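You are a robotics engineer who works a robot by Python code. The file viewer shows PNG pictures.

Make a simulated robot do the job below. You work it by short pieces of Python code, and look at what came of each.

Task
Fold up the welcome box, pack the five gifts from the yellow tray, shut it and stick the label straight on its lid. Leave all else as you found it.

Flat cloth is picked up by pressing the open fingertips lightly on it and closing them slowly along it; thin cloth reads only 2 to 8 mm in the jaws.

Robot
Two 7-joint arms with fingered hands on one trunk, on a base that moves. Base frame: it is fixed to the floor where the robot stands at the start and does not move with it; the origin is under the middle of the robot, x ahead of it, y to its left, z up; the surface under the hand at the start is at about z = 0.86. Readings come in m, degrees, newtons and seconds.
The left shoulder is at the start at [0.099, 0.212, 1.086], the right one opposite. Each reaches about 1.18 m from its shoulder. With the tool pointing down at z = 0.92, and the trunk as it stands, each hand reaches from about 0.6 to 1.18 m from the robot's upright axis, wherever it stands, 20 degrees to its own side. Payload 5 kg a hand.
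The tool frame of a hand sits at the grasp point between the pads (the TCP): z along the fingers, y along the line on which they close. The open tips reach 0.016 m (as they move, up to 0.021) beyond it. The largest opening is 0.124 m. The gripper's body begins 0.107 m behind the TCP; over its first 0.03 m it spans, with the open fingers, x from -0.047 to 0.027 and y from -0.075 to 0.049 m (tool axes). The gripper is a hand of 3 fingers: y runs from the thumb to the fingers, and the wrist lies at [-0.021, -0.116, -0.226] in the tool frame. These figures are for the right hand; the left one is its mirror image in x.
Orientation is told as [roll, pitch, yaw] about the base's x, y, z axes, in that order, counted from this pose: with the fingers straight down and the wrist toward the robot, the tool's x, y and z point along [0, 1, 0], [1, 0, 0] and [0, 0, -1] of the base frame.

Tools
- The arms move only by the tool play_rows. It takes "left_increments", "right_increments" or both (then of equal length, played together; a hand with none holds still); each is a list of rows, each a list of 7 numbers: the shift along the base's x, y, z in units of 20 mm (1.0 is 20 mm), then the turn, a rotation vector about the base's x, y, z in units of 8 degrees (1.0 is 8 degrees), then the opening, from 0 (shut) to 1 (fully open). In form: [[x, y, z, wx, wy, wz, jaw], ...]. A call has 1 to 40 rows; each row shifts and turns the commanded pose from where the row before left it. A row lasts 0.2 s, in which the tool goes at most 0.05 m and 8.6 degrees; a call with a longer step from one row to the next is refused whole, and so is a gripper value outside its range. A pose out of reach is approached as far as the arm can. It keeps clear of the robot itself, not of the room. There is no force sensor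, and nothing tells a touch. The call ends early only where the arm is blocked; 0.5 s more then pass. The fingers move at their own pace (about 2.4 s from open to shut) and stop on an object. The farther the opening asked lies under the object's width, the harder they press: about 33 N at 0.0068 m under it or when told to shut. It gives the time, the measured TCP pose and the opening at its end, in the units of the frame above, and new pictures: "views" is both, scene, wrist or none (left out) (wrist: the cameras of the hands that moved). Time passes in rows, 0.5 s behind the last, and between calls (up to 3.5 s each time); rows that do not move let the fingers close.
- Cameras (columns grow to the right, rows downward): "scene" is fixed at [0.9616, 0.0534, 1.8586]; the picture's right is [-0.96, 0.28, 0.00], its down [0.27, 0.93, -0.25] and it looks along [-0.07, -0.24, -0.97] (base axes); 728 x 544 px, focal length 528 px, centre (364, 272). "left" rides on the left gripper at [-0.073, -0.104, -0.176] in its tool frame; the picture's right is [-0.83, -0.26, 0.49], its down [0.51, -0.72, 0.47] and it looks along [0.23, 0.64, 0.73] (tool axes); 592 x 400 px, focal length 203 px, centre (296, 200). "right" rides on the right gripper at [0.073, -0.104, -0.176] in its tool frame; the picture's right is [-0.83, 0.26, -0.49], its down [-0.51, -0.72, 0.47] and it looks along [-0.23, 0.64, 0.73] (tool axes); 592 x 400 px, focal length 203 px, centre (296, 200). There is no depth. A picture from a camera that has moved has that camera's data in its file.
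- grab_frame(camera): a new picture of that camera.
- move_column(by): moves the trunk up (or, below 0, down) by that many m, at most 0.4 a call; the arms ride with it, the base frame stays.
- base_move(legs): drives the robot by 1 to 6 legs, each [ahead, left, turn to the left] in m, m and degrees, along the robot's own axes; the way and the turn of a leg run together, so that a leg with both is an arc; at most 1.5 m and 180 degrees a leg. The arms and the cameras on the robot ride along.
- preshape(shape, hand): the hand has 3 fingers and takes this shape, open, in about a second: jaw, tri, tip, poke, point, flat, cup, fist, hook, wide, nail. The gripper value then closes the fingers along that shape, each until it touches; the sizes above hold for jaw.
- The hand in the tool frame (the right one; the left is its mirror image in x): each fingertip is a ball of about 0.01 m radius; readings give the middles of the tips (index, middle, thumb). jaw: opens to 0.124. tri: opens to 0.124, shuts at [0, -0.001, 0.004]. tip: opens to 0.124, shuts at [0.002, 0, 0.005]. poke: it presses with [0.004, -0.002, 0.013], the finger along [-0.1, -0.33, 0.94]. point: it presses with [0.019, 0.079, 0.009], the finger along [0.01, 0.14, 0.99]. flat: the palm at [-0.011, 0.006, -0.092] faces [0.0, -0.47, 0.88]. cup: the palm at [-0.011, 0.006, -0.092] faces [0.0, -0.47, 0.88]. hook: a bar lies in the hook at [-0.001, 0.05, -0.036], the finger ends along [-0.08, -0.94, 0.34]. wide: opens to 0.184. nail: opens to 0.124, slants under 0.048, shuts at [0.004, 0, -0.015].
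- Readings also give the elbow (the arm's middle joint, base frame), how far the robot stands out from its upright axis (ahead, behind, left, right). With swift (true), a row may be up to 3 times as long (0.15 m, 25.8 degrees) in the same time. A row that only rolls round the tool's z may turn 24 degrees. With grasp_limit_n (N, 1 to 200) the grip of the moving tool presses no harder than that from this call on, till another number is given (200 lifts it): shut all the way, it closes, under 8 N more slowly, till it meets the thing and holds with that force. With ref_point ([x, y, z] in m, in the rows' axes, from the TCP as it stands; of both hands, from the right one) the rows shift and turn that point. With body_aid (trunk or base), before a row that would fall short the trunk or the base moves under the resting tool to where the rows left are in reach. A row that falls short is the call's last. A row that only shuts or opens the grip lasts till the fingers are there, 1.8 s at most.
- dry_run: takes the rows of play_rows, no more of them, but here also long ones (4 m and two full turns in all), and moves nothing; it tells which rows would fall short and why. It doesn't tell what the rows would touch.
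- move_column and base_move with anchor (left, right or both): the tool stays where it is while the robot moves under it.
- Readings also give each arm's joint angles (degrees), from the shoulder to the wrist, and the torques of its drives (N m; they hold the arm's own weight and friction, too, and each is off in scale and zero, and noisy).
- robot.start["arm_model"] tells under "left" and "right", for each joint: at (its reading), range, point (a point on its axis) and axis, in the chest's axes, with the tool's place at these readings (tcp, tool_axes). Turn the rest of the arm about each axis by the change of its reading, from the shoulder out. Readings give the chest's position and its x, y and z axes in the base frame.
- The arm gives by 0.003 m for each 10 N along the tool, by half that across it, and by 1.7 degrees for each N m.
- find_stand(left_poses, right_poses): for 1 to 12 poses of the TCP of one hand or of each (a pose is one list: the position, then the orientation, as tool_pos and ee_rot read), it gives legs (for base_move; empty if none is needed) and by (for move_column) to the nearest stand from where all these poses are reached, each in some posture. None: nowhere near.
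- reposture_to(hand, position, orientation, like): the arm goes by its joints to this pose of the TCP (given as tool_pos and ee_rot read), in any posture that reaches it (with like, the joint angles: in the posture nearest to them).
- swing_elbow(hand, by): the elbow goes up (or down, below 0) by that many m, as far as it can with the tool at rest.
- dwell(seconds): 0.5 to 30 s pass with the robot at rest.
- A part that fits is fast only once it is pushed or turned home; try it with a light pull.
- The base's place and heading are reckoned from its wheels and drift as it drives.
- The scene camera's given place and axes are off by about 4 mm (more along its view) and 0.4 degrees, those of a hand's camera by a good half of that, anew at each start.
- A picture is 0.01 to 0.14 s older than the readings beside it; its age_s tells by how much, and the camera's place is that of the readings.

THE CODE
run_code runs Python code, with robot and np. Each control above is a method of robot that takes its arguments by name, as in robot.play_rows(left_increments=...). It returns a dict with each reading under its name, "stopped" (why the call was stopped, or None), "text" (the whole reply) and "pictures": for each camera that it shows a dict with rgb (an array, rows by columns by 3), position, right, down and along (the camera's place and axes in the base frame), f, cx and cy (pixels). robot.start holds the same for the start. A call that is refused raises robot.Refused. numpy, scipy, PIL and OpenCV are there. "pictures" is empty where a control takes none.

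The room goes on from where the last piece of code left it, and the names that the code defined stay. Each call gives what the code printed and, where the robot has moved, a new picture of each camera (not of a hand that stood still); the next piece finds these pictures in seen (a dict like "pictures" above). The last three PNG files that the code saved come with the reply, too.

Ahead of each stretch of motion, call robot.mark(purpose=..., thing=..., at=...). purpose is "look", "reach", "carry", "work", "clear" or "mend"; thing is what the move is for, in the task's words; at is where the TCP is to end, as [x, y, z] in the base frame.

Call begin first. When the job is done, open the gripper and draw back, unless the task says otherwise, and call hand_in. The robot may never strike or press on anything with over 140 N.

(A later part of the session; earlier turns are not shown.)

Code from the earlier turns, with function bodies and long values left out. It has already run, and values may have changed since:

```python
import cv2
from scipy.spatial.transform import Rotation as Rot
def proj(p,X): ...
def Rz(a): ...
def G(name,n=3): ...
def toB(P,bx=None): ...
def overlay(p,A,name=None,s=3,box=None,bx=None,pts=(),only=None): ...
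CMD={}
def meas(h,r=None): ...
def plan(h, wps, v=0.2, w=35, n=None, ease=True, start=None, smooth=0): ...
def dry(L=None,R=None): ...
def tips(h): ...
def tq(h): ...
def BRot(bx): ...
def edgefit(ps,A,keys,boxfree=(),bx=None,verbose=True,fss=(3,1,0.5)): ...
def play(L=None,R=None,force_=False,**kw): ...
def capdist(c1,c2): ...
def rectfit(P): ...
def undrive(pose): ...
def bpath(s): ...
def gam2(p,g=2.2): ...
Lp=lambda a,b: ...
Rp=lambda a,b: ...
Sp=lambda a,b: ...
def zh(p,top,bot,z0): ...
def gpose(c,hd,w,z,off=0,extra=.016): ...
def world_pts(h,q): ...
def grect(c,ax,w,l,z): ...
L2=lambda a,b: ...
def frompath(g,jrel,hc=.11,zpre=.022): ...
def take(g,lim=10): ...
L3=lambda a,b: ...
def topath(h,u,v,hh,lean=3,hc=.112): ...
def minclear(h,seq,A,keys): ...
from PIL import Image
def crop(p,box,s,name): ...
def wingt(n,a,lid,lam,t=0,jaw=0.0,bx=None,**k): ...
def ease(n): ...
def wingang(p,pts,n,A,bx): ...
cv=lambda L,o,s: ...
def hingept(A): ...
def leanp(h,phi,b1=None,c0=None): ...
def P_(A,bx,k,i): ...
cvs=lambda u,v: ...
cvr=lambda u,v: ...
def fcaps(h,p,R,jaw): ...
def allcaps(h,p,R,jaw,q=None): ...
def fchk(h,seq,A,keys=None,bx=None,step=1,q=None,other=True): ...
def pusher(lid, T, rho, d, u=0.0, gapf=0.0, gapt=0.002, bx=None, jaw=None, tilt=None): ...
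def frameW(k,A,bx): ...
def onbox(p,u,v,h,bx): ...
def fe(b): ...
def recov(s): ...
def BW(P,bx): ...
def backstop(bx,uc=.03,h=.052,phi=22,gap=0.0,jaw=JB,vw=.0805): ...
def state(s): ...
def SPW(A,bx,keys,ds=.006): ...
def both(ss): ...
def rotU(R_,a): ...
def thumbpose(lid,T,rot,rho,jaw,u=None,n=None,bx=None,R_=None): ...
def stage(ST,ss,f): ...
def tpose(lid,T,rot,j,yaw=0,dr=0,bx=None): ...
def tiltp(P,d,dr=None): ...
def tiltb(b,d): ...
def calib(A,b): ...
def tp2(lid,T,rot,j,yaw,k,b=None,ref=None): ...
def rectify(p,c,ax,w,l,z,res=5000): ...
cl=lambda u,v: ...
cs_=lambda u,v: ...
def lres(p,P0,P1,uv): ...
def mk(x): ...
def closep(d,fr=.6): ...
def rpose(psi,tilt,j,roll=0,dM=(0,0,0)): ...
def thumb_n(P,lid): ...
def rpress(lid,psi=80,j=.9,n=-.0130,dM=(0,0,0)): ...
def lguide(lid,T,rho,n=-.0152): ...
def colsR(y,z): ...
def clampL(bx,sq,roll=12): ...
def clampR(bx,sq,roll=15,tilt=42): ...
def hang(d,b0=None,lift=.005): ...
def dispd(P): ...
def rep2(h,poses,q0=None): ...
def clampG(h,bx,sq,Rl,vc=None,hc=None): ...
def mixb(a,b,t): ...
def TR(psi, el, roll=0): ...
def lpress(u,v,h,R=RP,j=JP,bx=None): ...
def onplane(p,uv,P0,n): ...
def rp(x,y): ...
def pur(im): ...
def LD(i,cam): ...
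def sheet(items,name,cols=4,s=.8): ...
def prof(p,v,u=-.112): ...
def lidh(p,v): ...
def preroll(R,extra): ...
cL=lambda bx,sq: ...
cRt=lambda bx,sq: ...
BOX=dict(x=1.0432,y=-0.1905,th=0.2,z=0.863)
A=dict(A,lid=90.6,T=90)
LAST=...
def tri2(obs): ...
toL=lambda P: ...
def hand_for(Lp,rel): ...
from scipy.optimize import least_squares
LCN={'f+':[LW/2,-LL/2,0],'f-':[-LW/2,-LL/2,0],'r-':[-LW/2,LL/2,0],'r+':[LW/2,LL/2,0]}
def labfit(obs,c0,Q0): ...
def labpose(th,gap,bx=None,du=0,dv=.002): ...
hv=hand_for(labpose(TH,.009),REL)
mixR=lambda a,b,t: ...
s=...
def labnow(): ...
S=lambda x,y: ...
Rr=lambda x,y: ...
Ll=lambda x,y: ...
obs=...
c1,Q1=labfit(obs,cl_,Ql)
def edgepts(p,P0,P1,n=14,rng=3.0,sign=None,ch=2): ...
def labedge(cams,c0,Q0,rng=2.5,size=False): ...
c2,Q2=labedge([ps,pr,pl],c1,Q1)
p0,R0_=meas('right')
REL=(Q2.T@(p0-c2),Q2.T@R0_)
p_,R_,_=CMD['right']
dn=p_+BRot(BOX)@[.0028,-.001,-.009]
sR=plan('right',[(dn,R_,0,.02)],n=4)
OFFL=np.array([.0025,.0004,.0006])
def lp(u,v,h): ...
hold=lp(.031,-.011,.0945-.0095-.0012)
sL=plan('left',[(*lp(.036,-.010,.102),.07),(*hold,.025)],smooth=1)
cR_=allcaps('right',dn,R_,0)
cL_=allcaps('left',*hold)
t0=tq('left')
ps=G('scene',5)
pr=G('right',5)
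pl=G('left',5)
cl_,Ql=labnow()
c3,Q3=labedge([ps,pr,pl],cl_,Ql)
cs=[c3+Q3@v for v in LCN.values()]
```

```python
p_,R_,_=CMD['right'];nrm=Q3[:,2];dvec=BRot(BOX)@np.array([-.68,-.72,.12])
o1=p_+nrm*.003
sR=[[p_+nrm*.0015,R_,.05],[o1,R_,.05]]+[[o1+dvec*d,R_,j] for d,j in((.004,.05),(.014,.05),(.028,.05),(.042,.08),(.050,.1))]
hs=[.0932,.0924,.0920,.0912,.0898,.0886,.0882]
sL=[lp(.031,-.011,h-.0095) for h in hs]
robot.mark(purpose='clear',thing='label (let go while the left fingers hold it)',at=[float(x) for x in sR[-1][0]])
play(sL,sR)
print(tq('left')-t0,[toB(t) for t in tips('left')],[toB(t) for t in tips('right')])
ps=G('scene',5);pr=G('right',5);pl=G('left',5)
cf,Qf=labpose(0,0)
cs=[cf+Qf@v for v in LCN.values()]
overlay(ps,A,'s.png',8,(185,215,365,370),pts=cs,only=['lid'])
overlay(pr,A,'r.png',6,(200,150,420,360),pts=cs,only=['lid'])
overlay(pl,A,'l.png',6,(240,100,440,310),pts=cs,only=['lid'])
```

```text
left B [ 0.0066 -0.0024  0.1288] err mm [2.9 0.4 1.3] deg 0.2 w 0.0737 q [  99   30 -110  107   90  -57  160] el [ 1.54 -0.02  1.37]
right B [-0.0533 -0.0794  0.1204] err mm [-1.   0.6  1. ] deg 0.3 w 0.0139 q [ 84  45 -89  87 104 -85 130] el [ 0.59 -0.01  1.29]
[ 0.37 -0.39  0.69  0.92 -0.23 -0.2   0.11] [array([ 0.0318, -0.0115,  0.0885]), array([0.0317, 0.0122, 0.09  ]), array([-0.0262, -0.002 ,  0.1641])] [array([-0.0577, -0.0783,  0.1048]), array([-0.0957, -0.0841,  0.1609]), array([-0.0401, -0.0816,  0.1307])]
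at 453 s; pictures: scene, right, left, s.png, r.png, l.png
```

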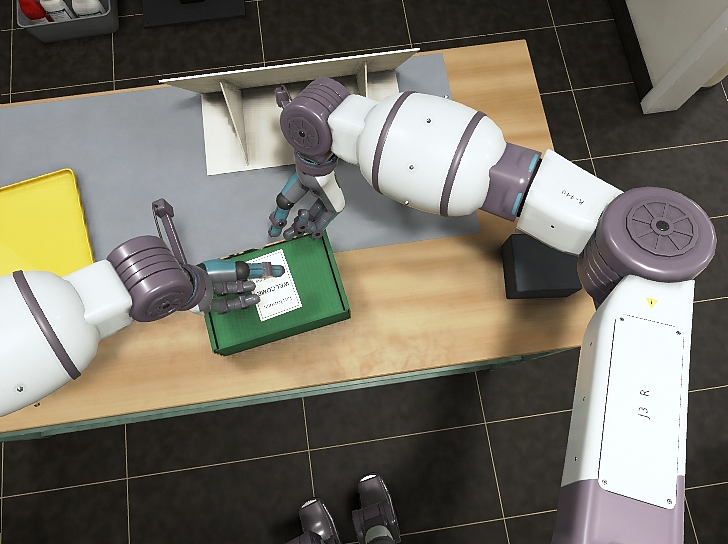

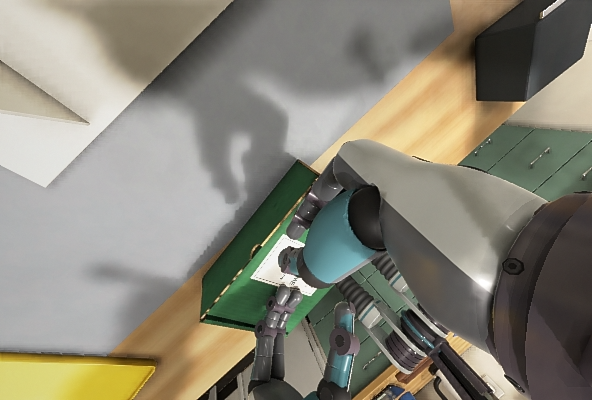

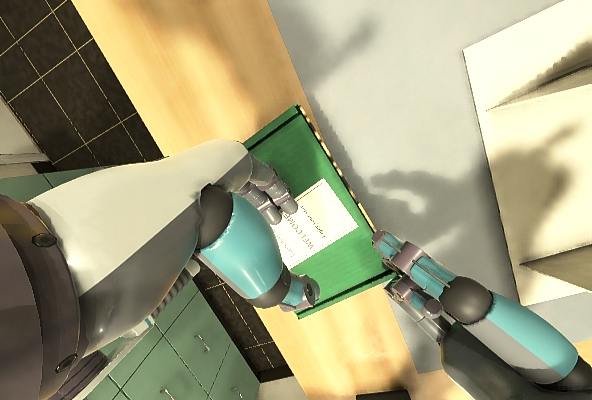

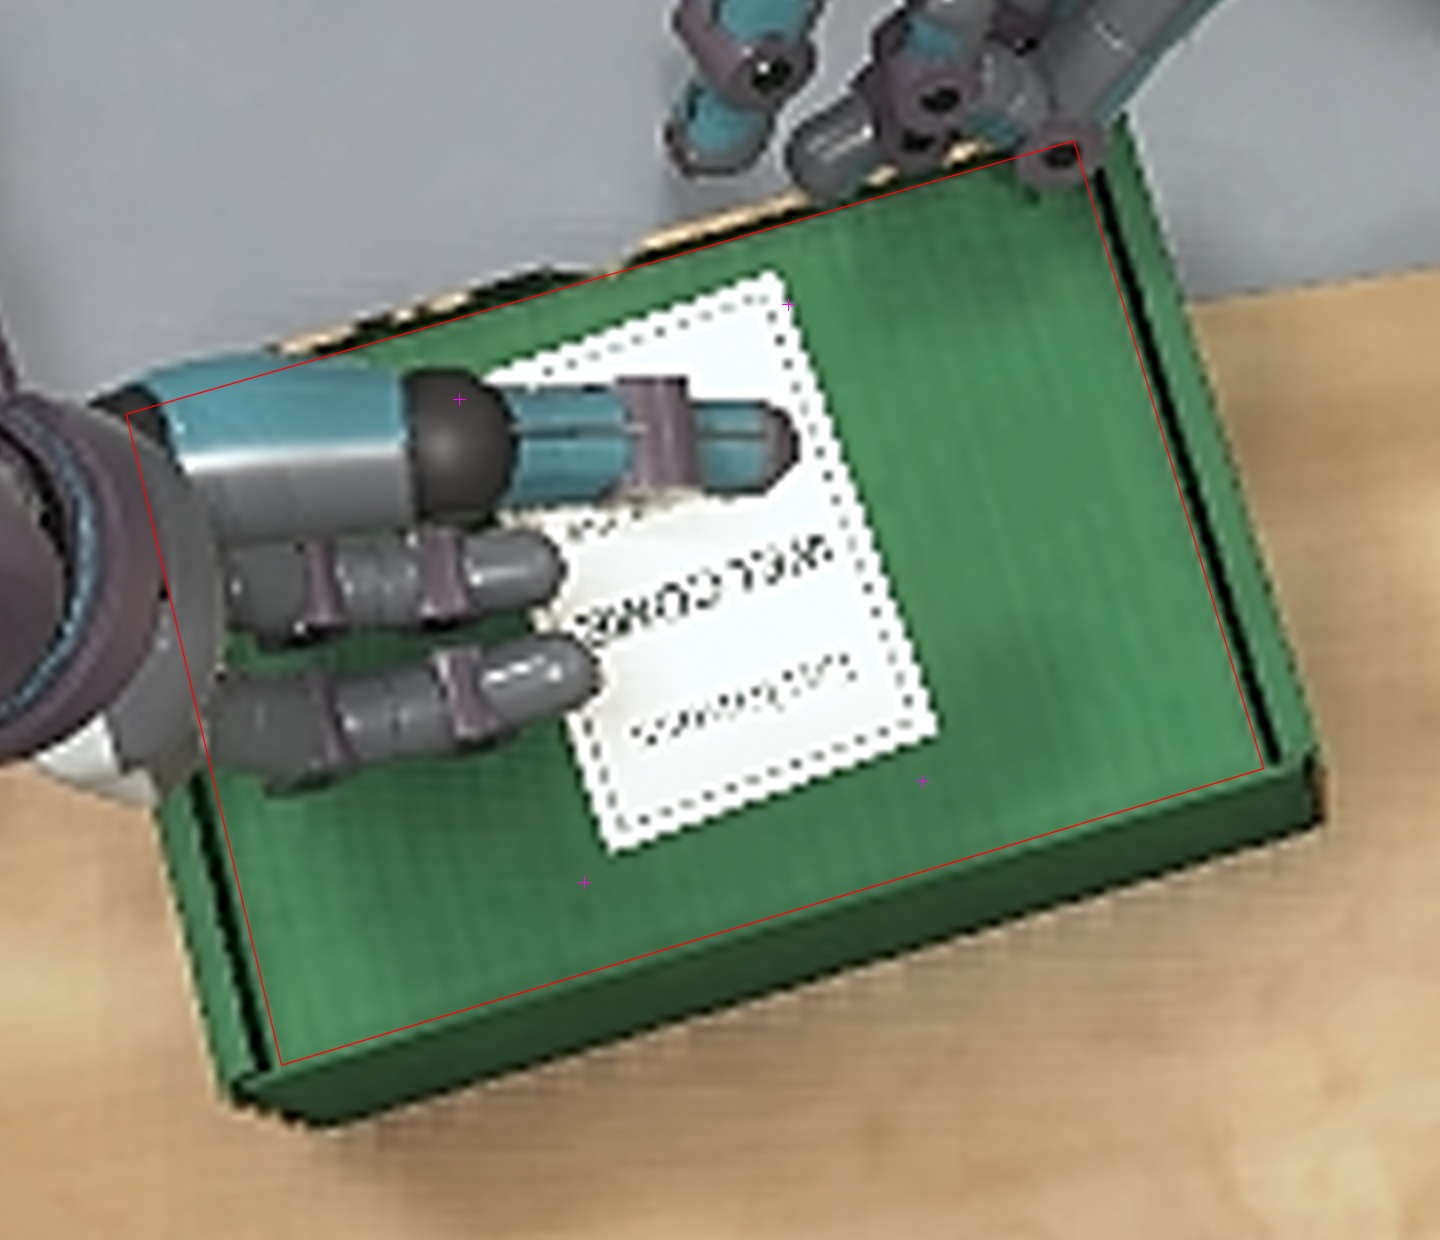

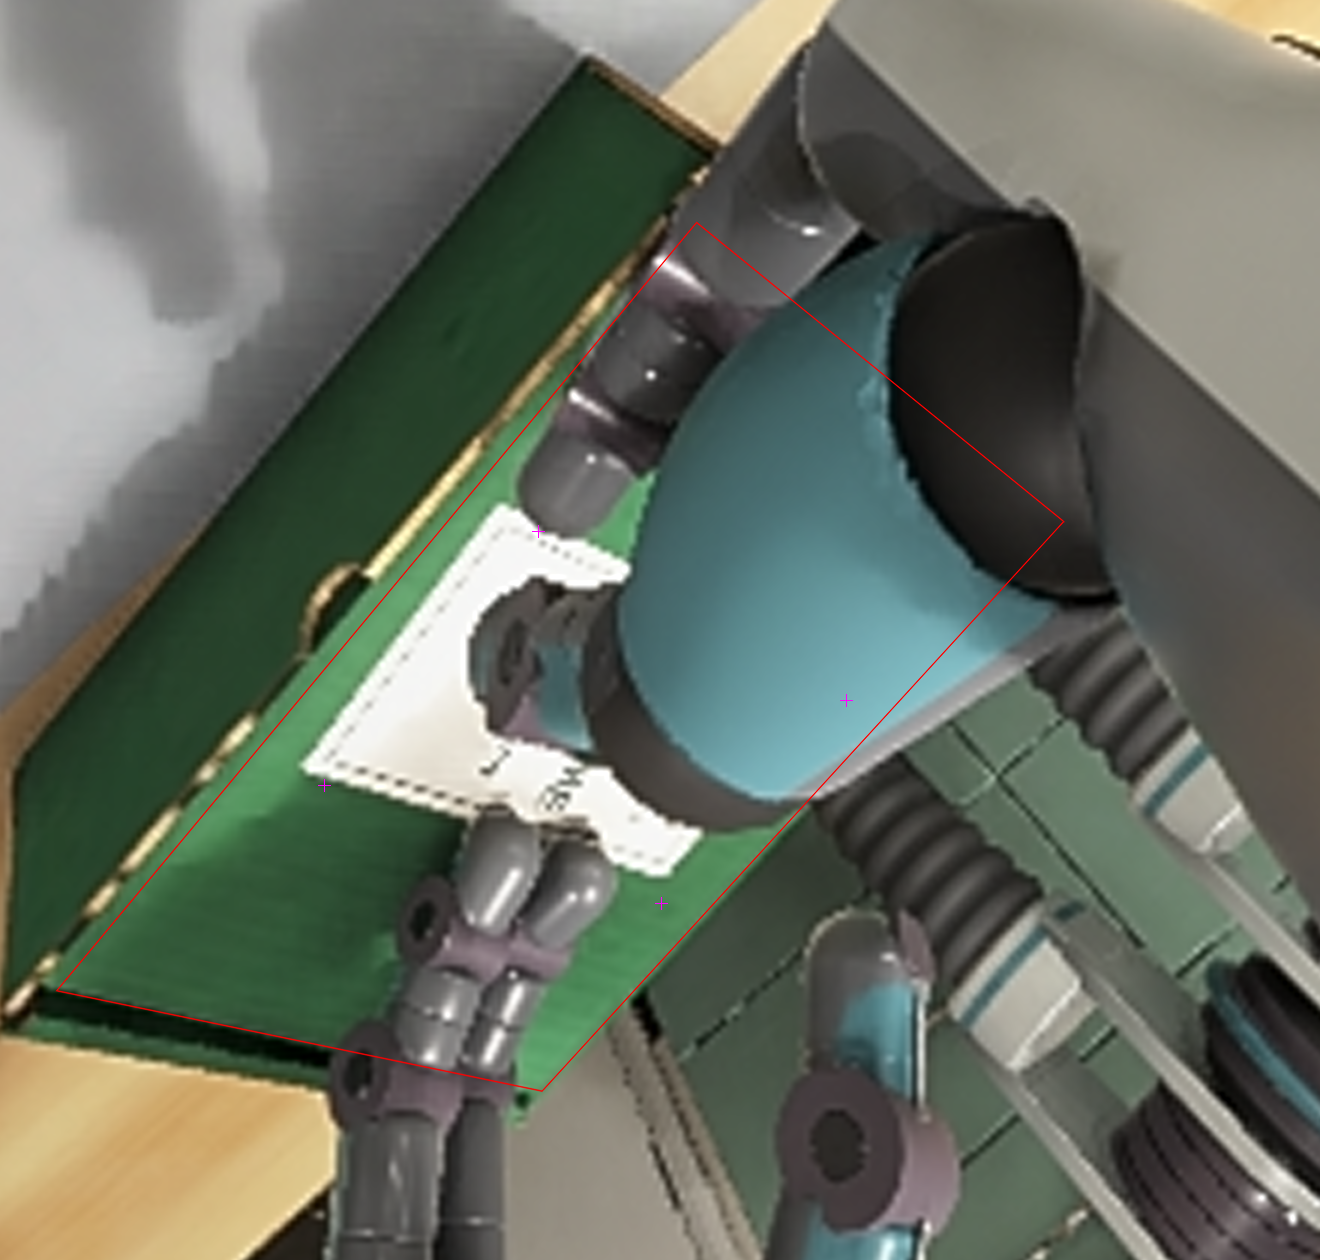

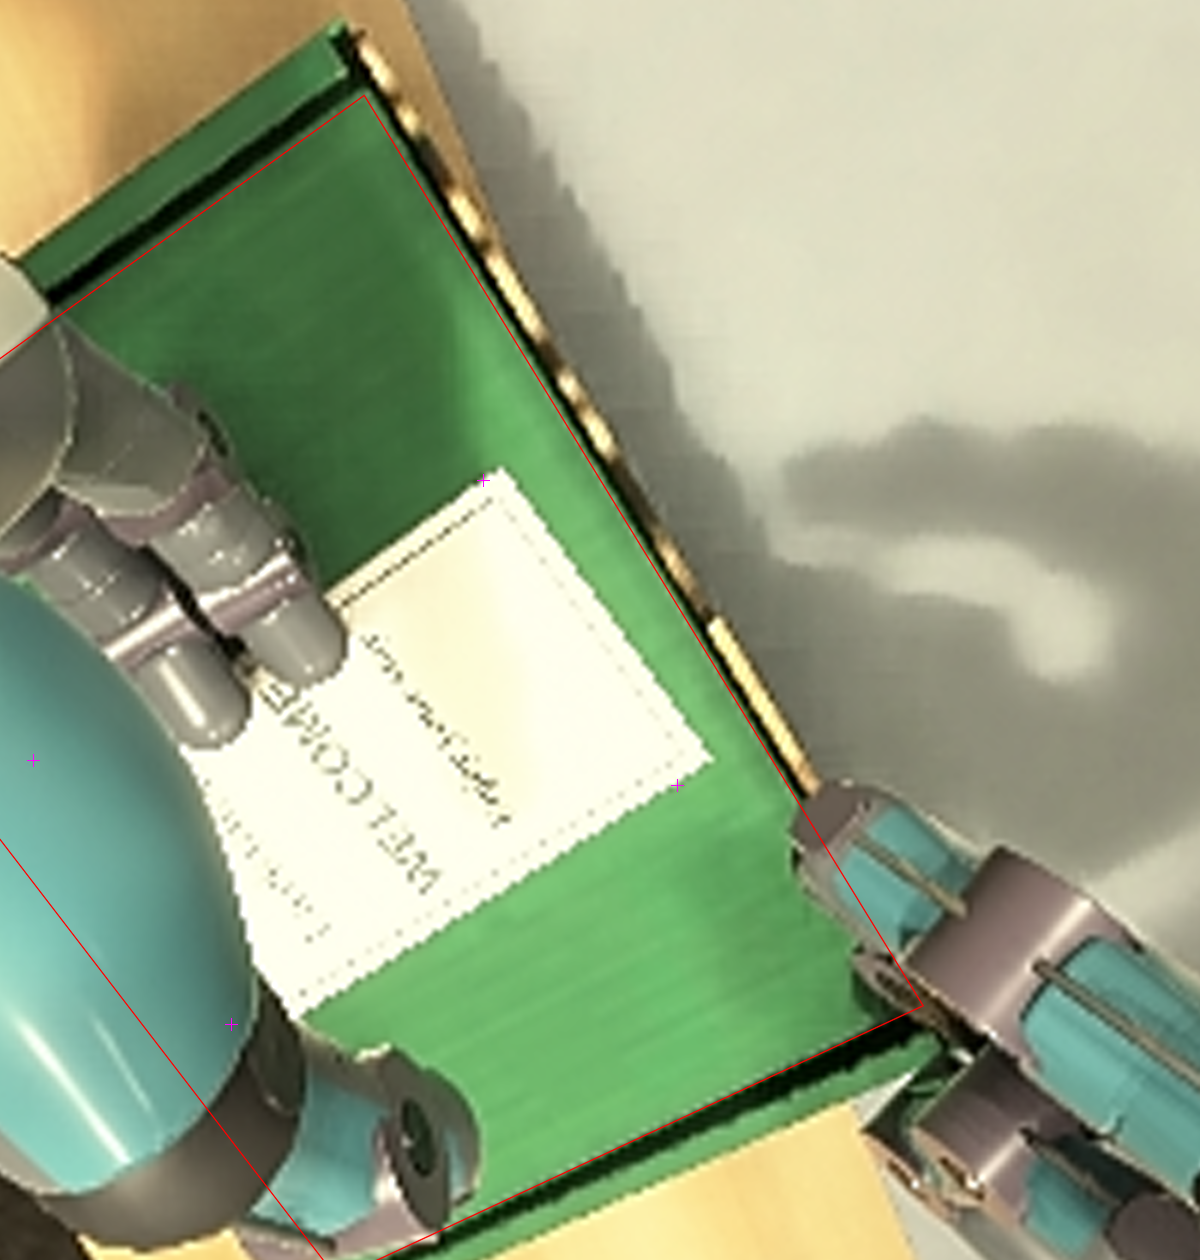

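```python
def labreport(cams,c0,Q0):
    for rng in(6,2.5): c0,Q0=labedge(cams,c0,Q0,rng=rng)
    M=BRot(BOX).T@Q0;print('centre',toB(c0),'yaw',round(float(np.degrees(np.arctan2(-M[0,1],M[1,1]))),2),'normal',np.round(M[:,2],3),[toB(c0+Q0@v) for v in LCN.values()]);return c0,Q0
c4,Q4=labreport([ps,pr,pl],cf+[0,-.007,0],Rz(4)@Qf)
for p in(ps,pl): labreport([p],c4,Q4)
Image.fromarray(np.hstack([rectify(p,BW((0,0,0),BOX),BOX['th'],.28,.2,.9425,res=3000) for p in(ps,pl)])).save('aa.png')
```

```text
84 rms 0.69
81 rms 0.33
centre [-0.0034 -0.0051  0.0775] yaw 3.37 normal [ 0.012 -0.046  0.999] [array([ 0.0381, -0.0601,  0.0745]), array([-0.0382, -0.0646,  0.0752]), array([-0.045 ,  0.0498,  0.0806]), array([0.0314, 0.0543, 0.0799])]
37 rms 0.91
29 rms 0.05
centre [-0.0034 -0.004   0.0822] yaw 3.56 normal [ 0.017 -0.038  0.999] [array([ 0.0383, -0.0588,  0.0795]), array([-0.038 , -0.0636,  0.0806]), array([-0.0451,  0.0508,  0.085 ]), array([0.0312, 0.0556, 0.0839])]
36 rms 0.19
35 rms 0.16
centre [-0.0065 -0.0041  0.0645] yaw 4.91 normal [0.257 0.048 0.965] [array([ 0.0352, -0.0583,  0.0561]), array([-0.0384, -0.0641,  0.076 ]), array([-0.0483,  0.0501,  0.0729]), array([0.0254, 0.0559, 0.053 ])]
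at 453 s; pictures: aa.png
```

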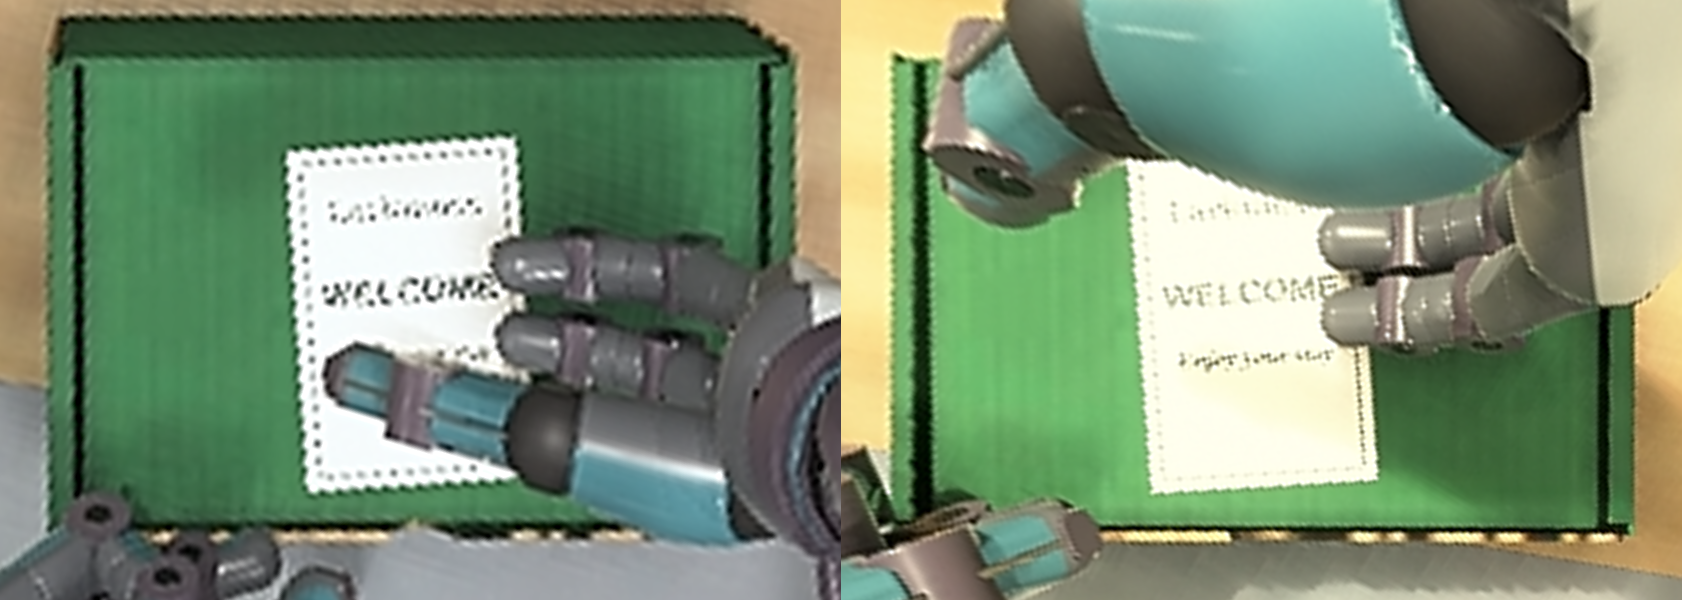

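```python
A=dict(A,lid=92.3)
lidtop=lambda v:.081-(.078-v)*.042
RN=TR(10,40,0);JN=.6;IDX=np.array([.001,.0446,.0045])
def rp_(u,v,h,j=JN,R=RN,idx=None):
    idx=np.array([.001,.0116+.055*j,.0045]) if idx is None else idx
    return [BW((u,v,h),BOX)-R@idx,R,j]
vN=.036;uE=-.045+(.05-vN)*.059
start=rp_(uE-.0095,vN-.005,lidtop(vN)+.0095+.003)
sR=plan('right',[(*rp_(-.066,-.05,.116,.25),.1),(*rp_(-.062,.012,.108,.6),.1),(*start,.05)],smooth=2)
sL=plan('left',[(*lp(.036,-.011,.088),.06),(*lp(.080,-.011,.089),.1),(*lp(.086,-.011,lidtop(-.011)-.0025),.03)],smooth=1)
print(len(sL),len(sR),dry(sL,sR))
n=max(len(sL),len(sR))
for i in range(0,n,2):
    a=sL[min(i,len(sL)-1)];b=sR[min(i,len(sR)-1)]
    print(i,capdist(allcaps('left',*a),allcaps('right',*b)),toB(b[0]+b[1]@np.array([.001,.0116+.055*b[2],.0045])))
rep2('right',[sR[-1]])
```

```text
8 11 every row is in reach
left fingertips at the last pose, as now bent (base frame): [[1.128, -0.202, 0.947], [1.128, -0.178, 0.948], [1.071, -0.193, 1.023]]
right fingertips at the last pose, as now bent (base frame): [[1.008, -0.159, 0.978], [0.97, -0.149, 1.032], [1.026, -0.152, 1.003]]
0 (0.058, 't0', 't0') [-0.0604 -0.0716  0.1061]
2 (0.04, 't0', 't0') [-0.0636 -0.0558  0.1118]
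4 (0.024, 't0', 't0') [-0.0644 -0.0279  0.1129]
6 (0.016, 't0', 't0') [-0.0627  0.0036  0.1065]
8 (0.022, 't0', 't0') [-0.0572  0.0229  0.0983]
10 (0.026, 't0', 't0') [-0.0537  0.031   0.0917]
r [82, 56, -91, 118, 83, -71, 146] 0.0 [(np.float64(0.083), 'i0'), (np.float64(0.083), 'm0'), (np.float64(0.09), 'idx1')] disp (np.float64(0.262), 'fore')
at 453 s; pictures: scene
```

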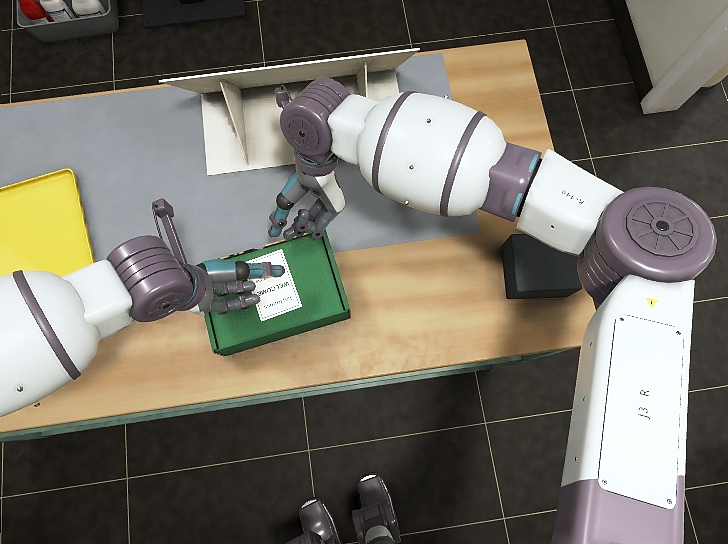

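```python
JN=.47
start=rp_(uE-.0095,vN-.005,lidtop(vN)+.0095+.003,JN)
sR=plan('right',[(*rp_(-.068,-.05,.114,.2),.1),(*rp_(-.066,.012,.106,.42),.1),(*start,.05)],smooth=2)
sL=plan('left',[(*lp(.036,-.011,.088),.06),(*lp(.084,-.011,.089),.1),(*lp(.091,-.011,lidtop(-.011)-.0025),.03)],smooth=1)
print(min(capdist(allcaps('left',*sL[min(i,len(sL)-1)]),allcaps('right',*sR[min(i,len(sR)-1)]))[0] for i in range(12)))
robot.mark(purpose='mend',thing='label (straighten it before pressing it on)',at=[float(x) for x in start[0]])
play(sL,sR)
print(tq('left')-t0,[toB(t) for t in tips('left')],[toB(t) for t in tips('right')],LAST['right_fingertips'])
ps=G('scene',5);pr=G('right',5);pl=G('left',5)
c4,Q4=labreport([ps,pr,pl],c4,Q4)
cs=[c4+Q4@v for v in LCN.values()]
overlay(ps,A,'s.png',8,(185,215,365,370),pts=cs+list(tips('right')),only=['lid'])
overlay(pr,A,'r.png',6,(200,150,420,360),pts=cs+list(tips('right')),only=['lid'])
```

```text
0.031
left B [ 0.0643 -0.0016  0.1278] err mm [0.6 1.2 4.3] deg 0.4 w 0.0734 q [  99   36 -111  108   91  -57  155] el [1.58 0.02 1.38]
right B [-0.0342  0.0348  0.1245] err mm [-0.7 -0.7  1.2] deg 0.2 w 0.0557 q [ 82  57 -92 118  83 -70 145] el [0.52 0.05 1.3 ]
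[-4.01  2.16 -5.27  0.1  -0.49 -1.61  0.13] [array([ 0.0897, -0.0107,  0.0875]), array([0.0895, 0.013 , 0.0891]), array([ 0.0314, -0.0013,  0.163 ])] [array([-0.0544,  0.0318,  0.0923]), array([-0.0771,  0.0403,  0.1643]), array([-0.0061,  0.0391,  0.1533])] [[-0.0004, 0.0378, 0.0049], [-0.0127, -0.0041, -0.0573], [0.0005, -0.0403, 0.0034]]
143 rms 0.88
126 rms 0.71
centre [-0.0021 -0.0058  0.0783] yaw 3.14 normal [-0.012 -0.006  1.   ] [array([ 0.0392, -0.061 ,  0.0785]), array([-0.0372, -0.0651,  0.0775]), array([-0.0434,  0.0494,  0.0782]), array([0.033 , 0.0536, 0.0791])]
at 457 s; pictures: scene, right, left, s.png, r.png
```

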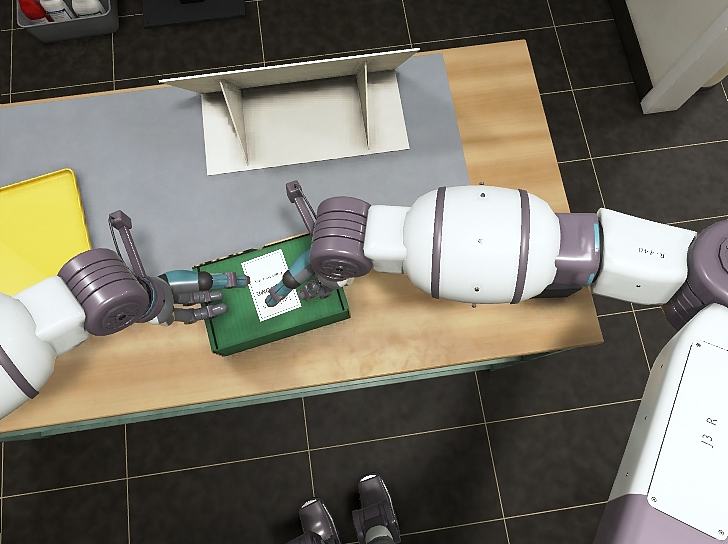

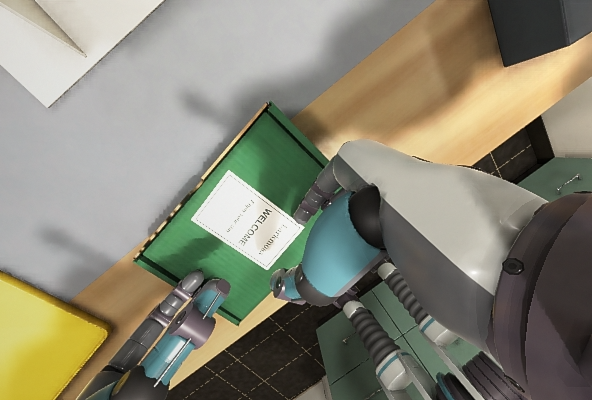

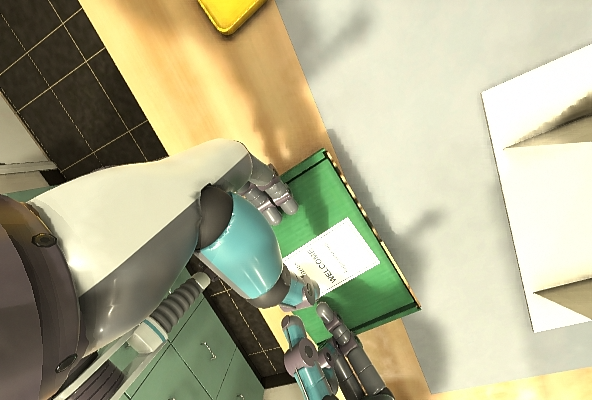

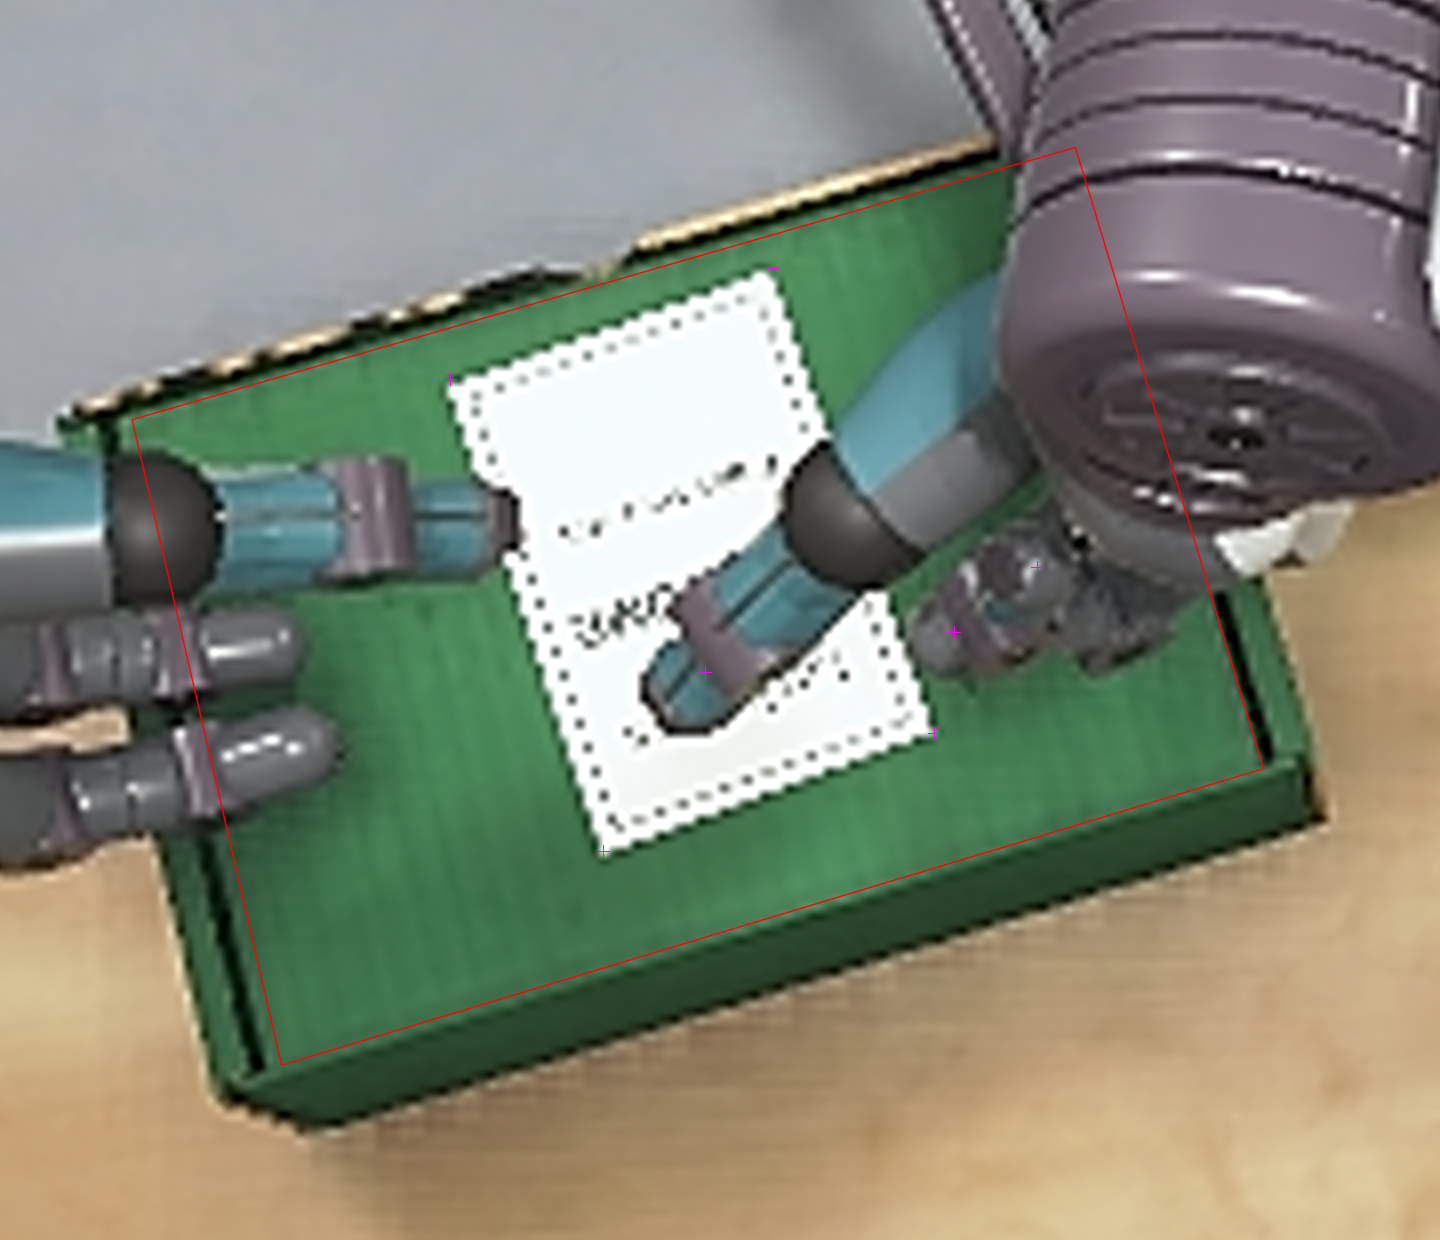

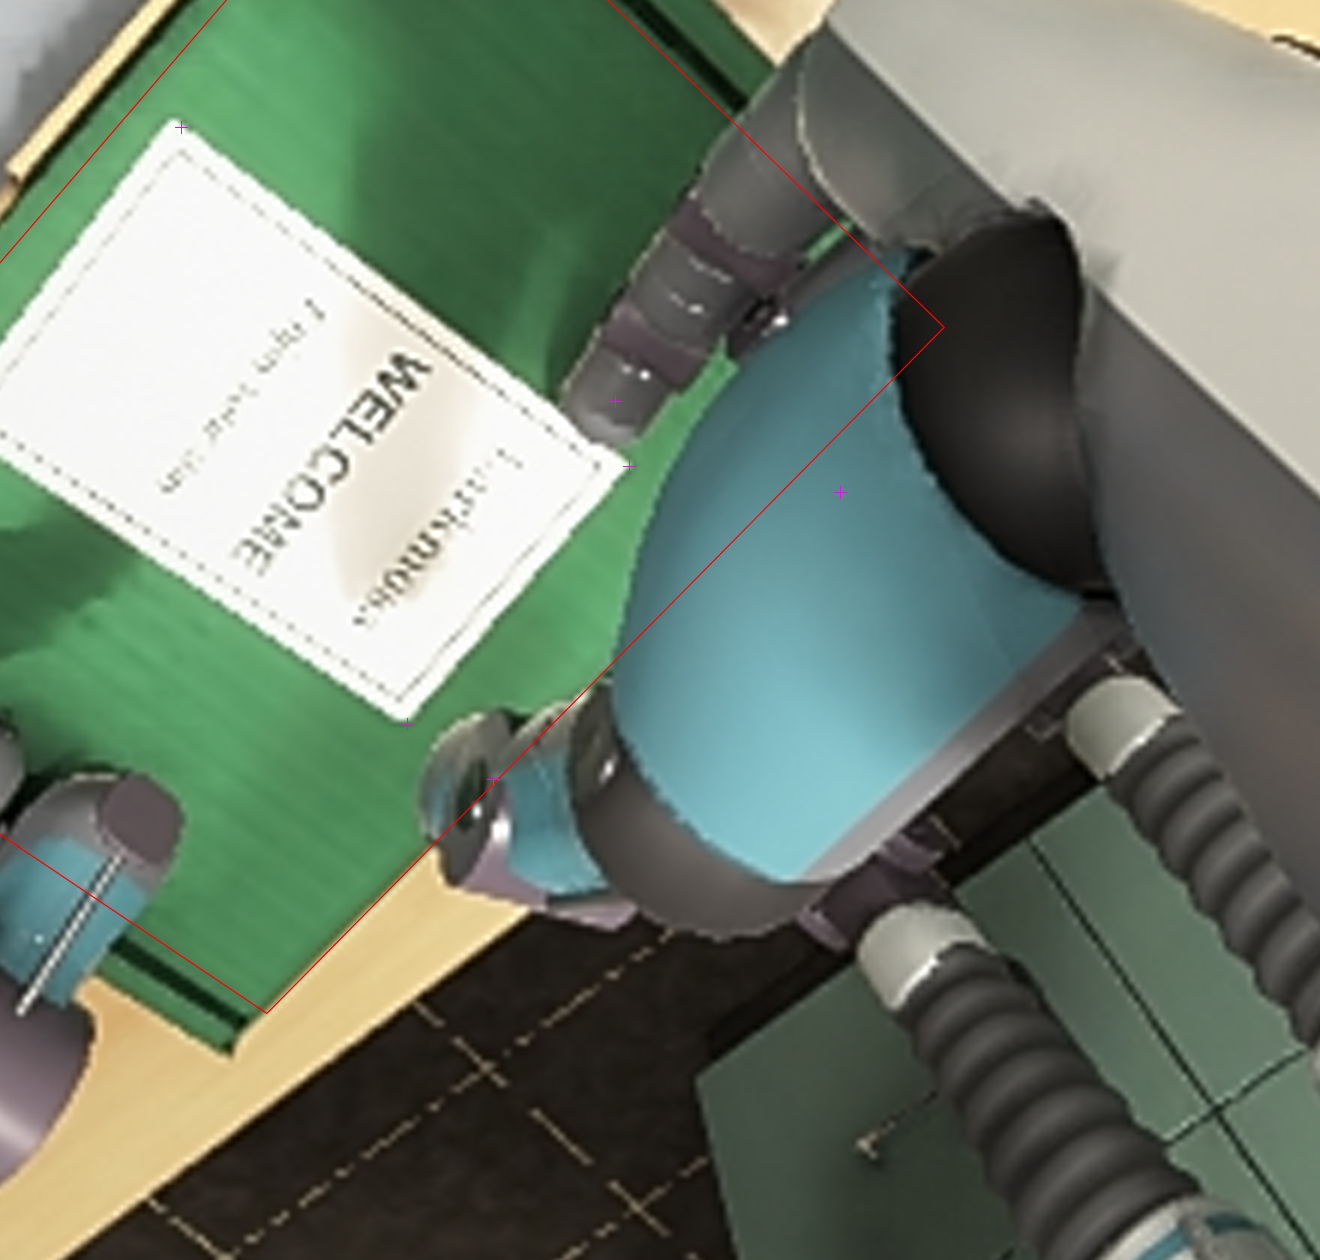

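```python
p_,R_,j_=CMD['right'];Bq=BRot(BOX)
sR=plan('right',[(p_+Bq@[.003,.002,-.0047],R_,j_,.02),(p_+Bq@[.013,.008,-.0045],R_,j_,.018)])
tr0=tq('right')
play(R=sR)
print(tq('right')-tr0,[toB(t) for t in tips('right')])
ps=G('scene',5);pr=G('right',5);pl=G('left',5)
c5,Q5=labreport([ps,pr,pl],c4,Q4)
cs=[c4+Q4@v for v in LCN.values()]
overlay(ps,A,'s.png',8,(185,215,365,370),pts=cs+list(tips('right')),only=['lid'])
overlay(pr,A,'r.png',6,(160,130,380,340),pts=cs+list(tips('right')),only=['lid'])
```

```text
right B [-0.0222  0.0432  0.1219] err mm [-1.7 -0.3  3.1] deg 0.2 w 0.0585 q [ 82  56 -92 118  82 -70 147] el [0.53 0.05 1.29]
[-0.18 -0.22 -0.56 -0.18  0.1  -0.06  0.01] [array([-0.0425,  0.0401,  0.0897]), array([-0.0652,  0.0487,  0.1617]), array([0.0058, 0.0475, 0.1507])]
122 rms 1.2
122 rms 0.68
centre [ 0.0036 -0.0055  0.0779] yaw -0.47 normal [-0.009 -0.016  1.   ] [array([ 0.0413, -0.0632,  0.0773]), array([-0.0352, -0.0625,  0.0766]), array([-0.0342,  0.0522,  0.0785]), array([0.0423, 0.0515, 0.0791])]
at 459 s; pictures: scene, right, s.png, r.png
```

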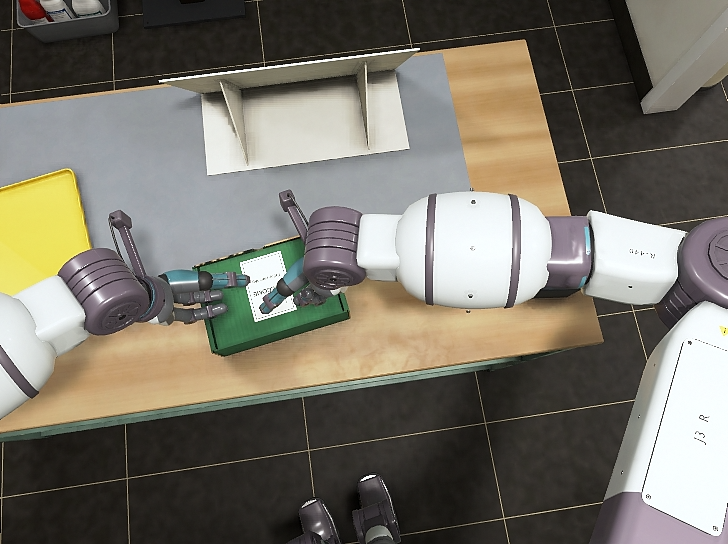

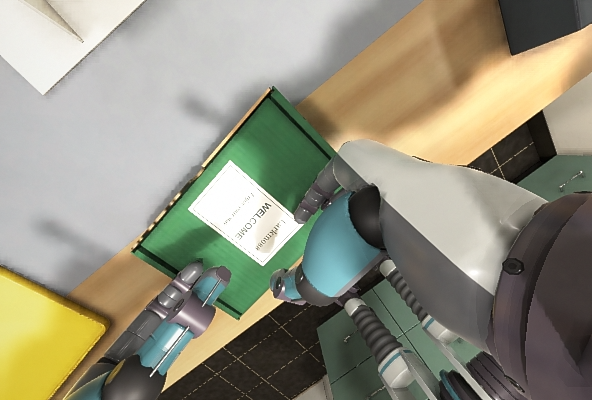

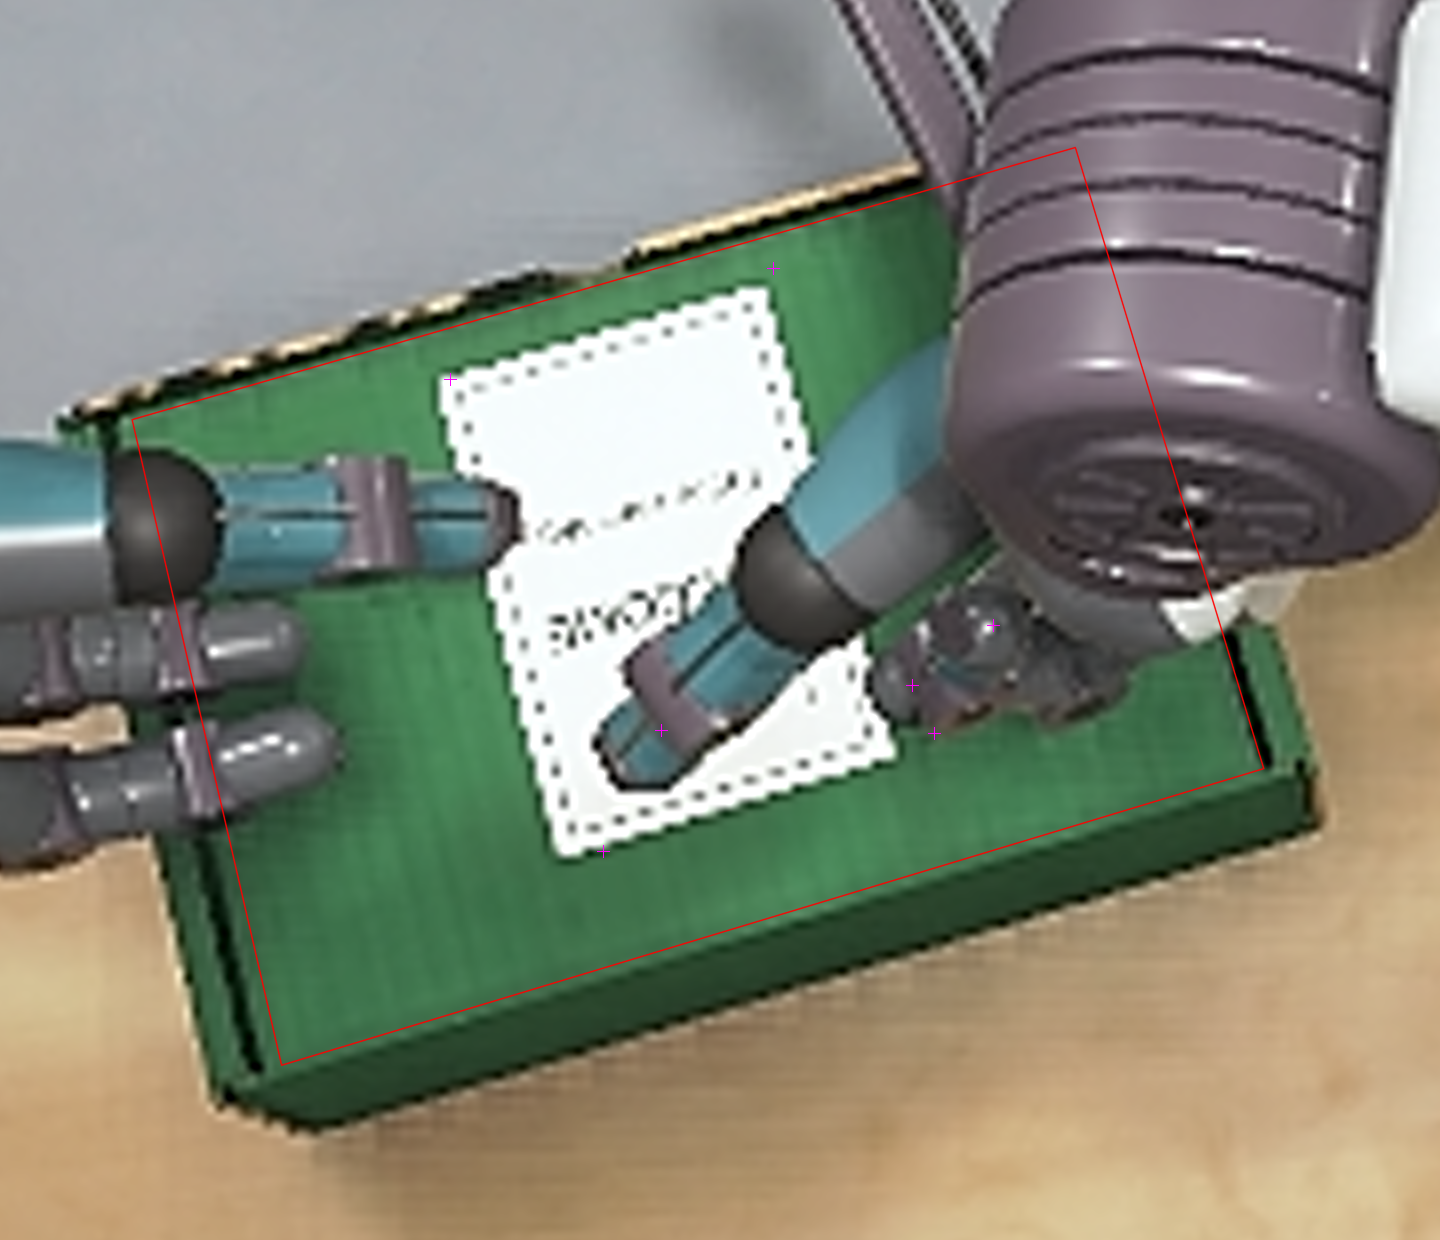

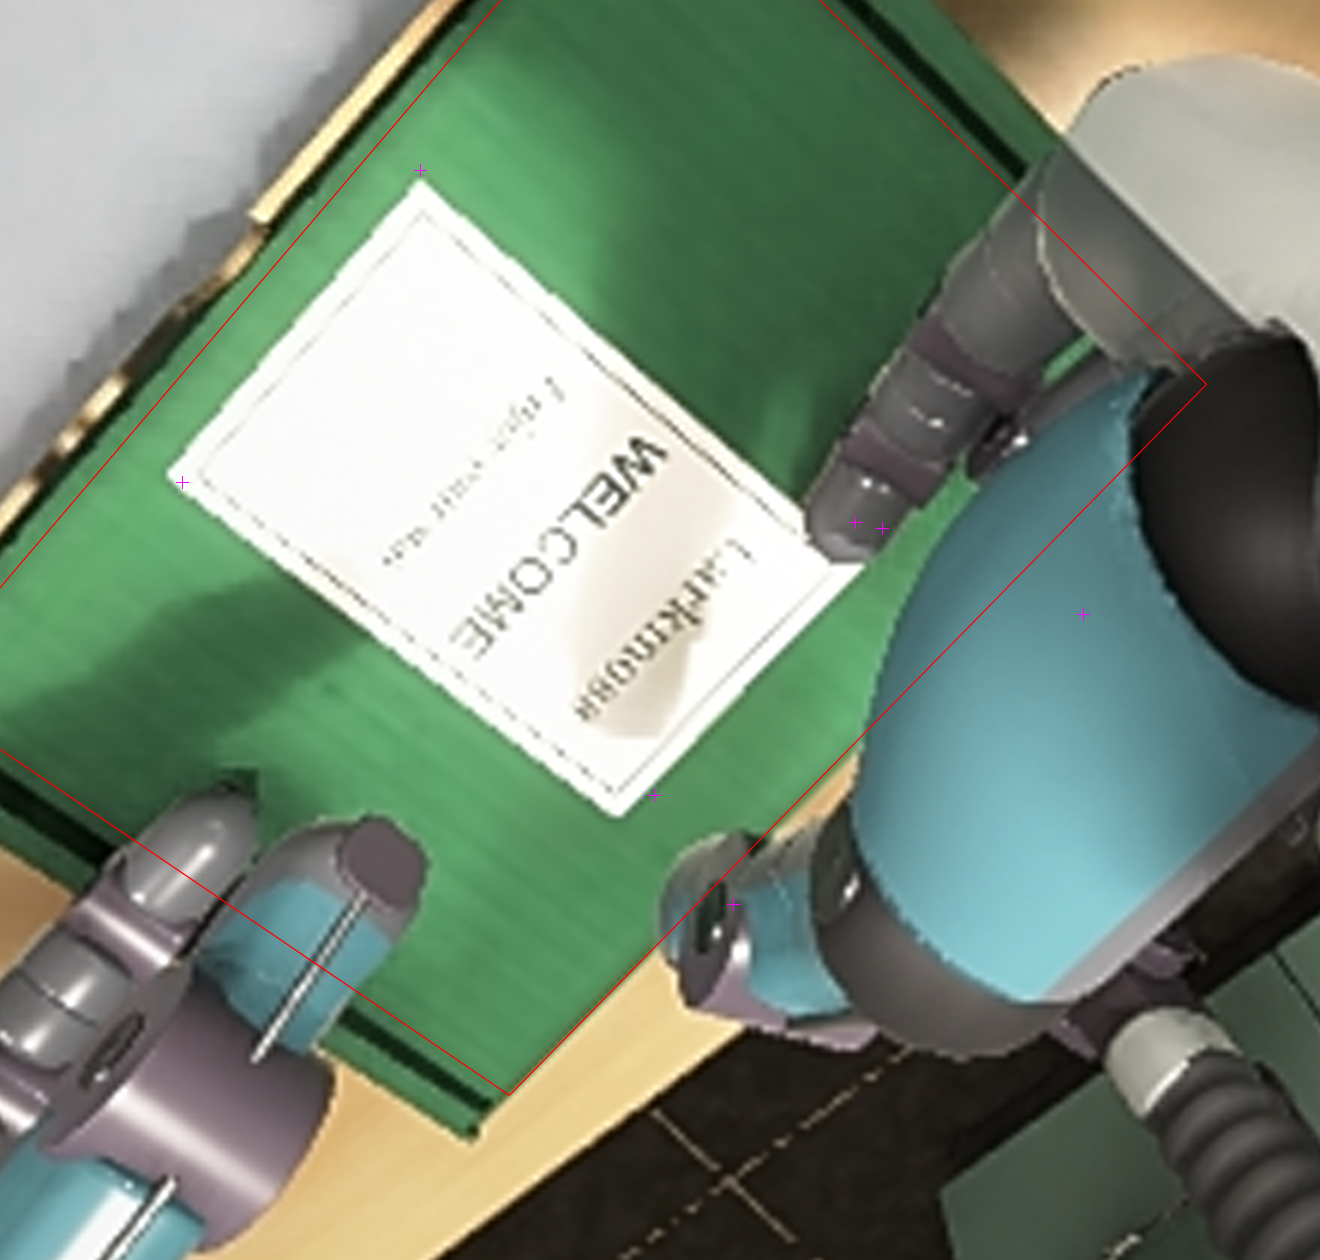

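```python
p_,R_,j_=CMD['right']
rest=np.array([.80,-.16,1.06])
sR=plan('right',[(p_+[-.004,0,.014],R_,j_,.06),(p_+[-.07,0,.06],R_,.7),(rest,TR(0,25,0),1.0)],v=.2,smooth=1)
touch=lambda v:.0792+(v+.011)*.035
cu,cv=.0036,-.0055
up=lambda u,v:lp(u,v,touch(v)+.005)
s1=plan('left',[(*up(.089,-.011),.04)],n=2)
s1=s1+[s1[-1]]*1+plan('left',[(*up(cu,cv-.012),.1)],start=s1[-1])
dnp=lp(cu,cv-.012,touch(cv-.012)-.007)
s2=plan('left',[(*dnp,.02)],start=s1[-1],n=4)+[dnp]*2
print(len(s1),len(s2),len(sR),dry(s1,sR))
print([capdist(allcaps('left',*s1[min(i,len(s1)-1)]),allcaps('right',*sR[min(i,len(sR)-1)]))[0] for i in range(12)])
rep2('right',[sR[-1]])
```

```text
10 6 10 every row is in reach
left fingertips at the last pose, as now bent (base frame): [[1.046, -0.208, 0.956], [1.046, -0.183, 0.956], [0.988, -0.2, 1.032]]
right fingertips at the last pose, as now bent (base frame): [[0.788, -0.16, 1.024], [0.749, -0.147, 1.088], [0.819, -0.16, 1.096]]
[0.034, 0.036, 0.044, 0.062, 0.08, 0.098, 0.118, 0.136, 0.151, 0.16, 0.16, 0.16]
r [80, 82, -86, 113, 108, -64, 118] 0.0 [(np.float64(0.115), 'idx1'), (np.float64(0.116), 'mid1'), (np.float64(0.123), 'i0')] disp (np.float64(0.105), 'idx1')
at 459 s; pictures: scene
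```

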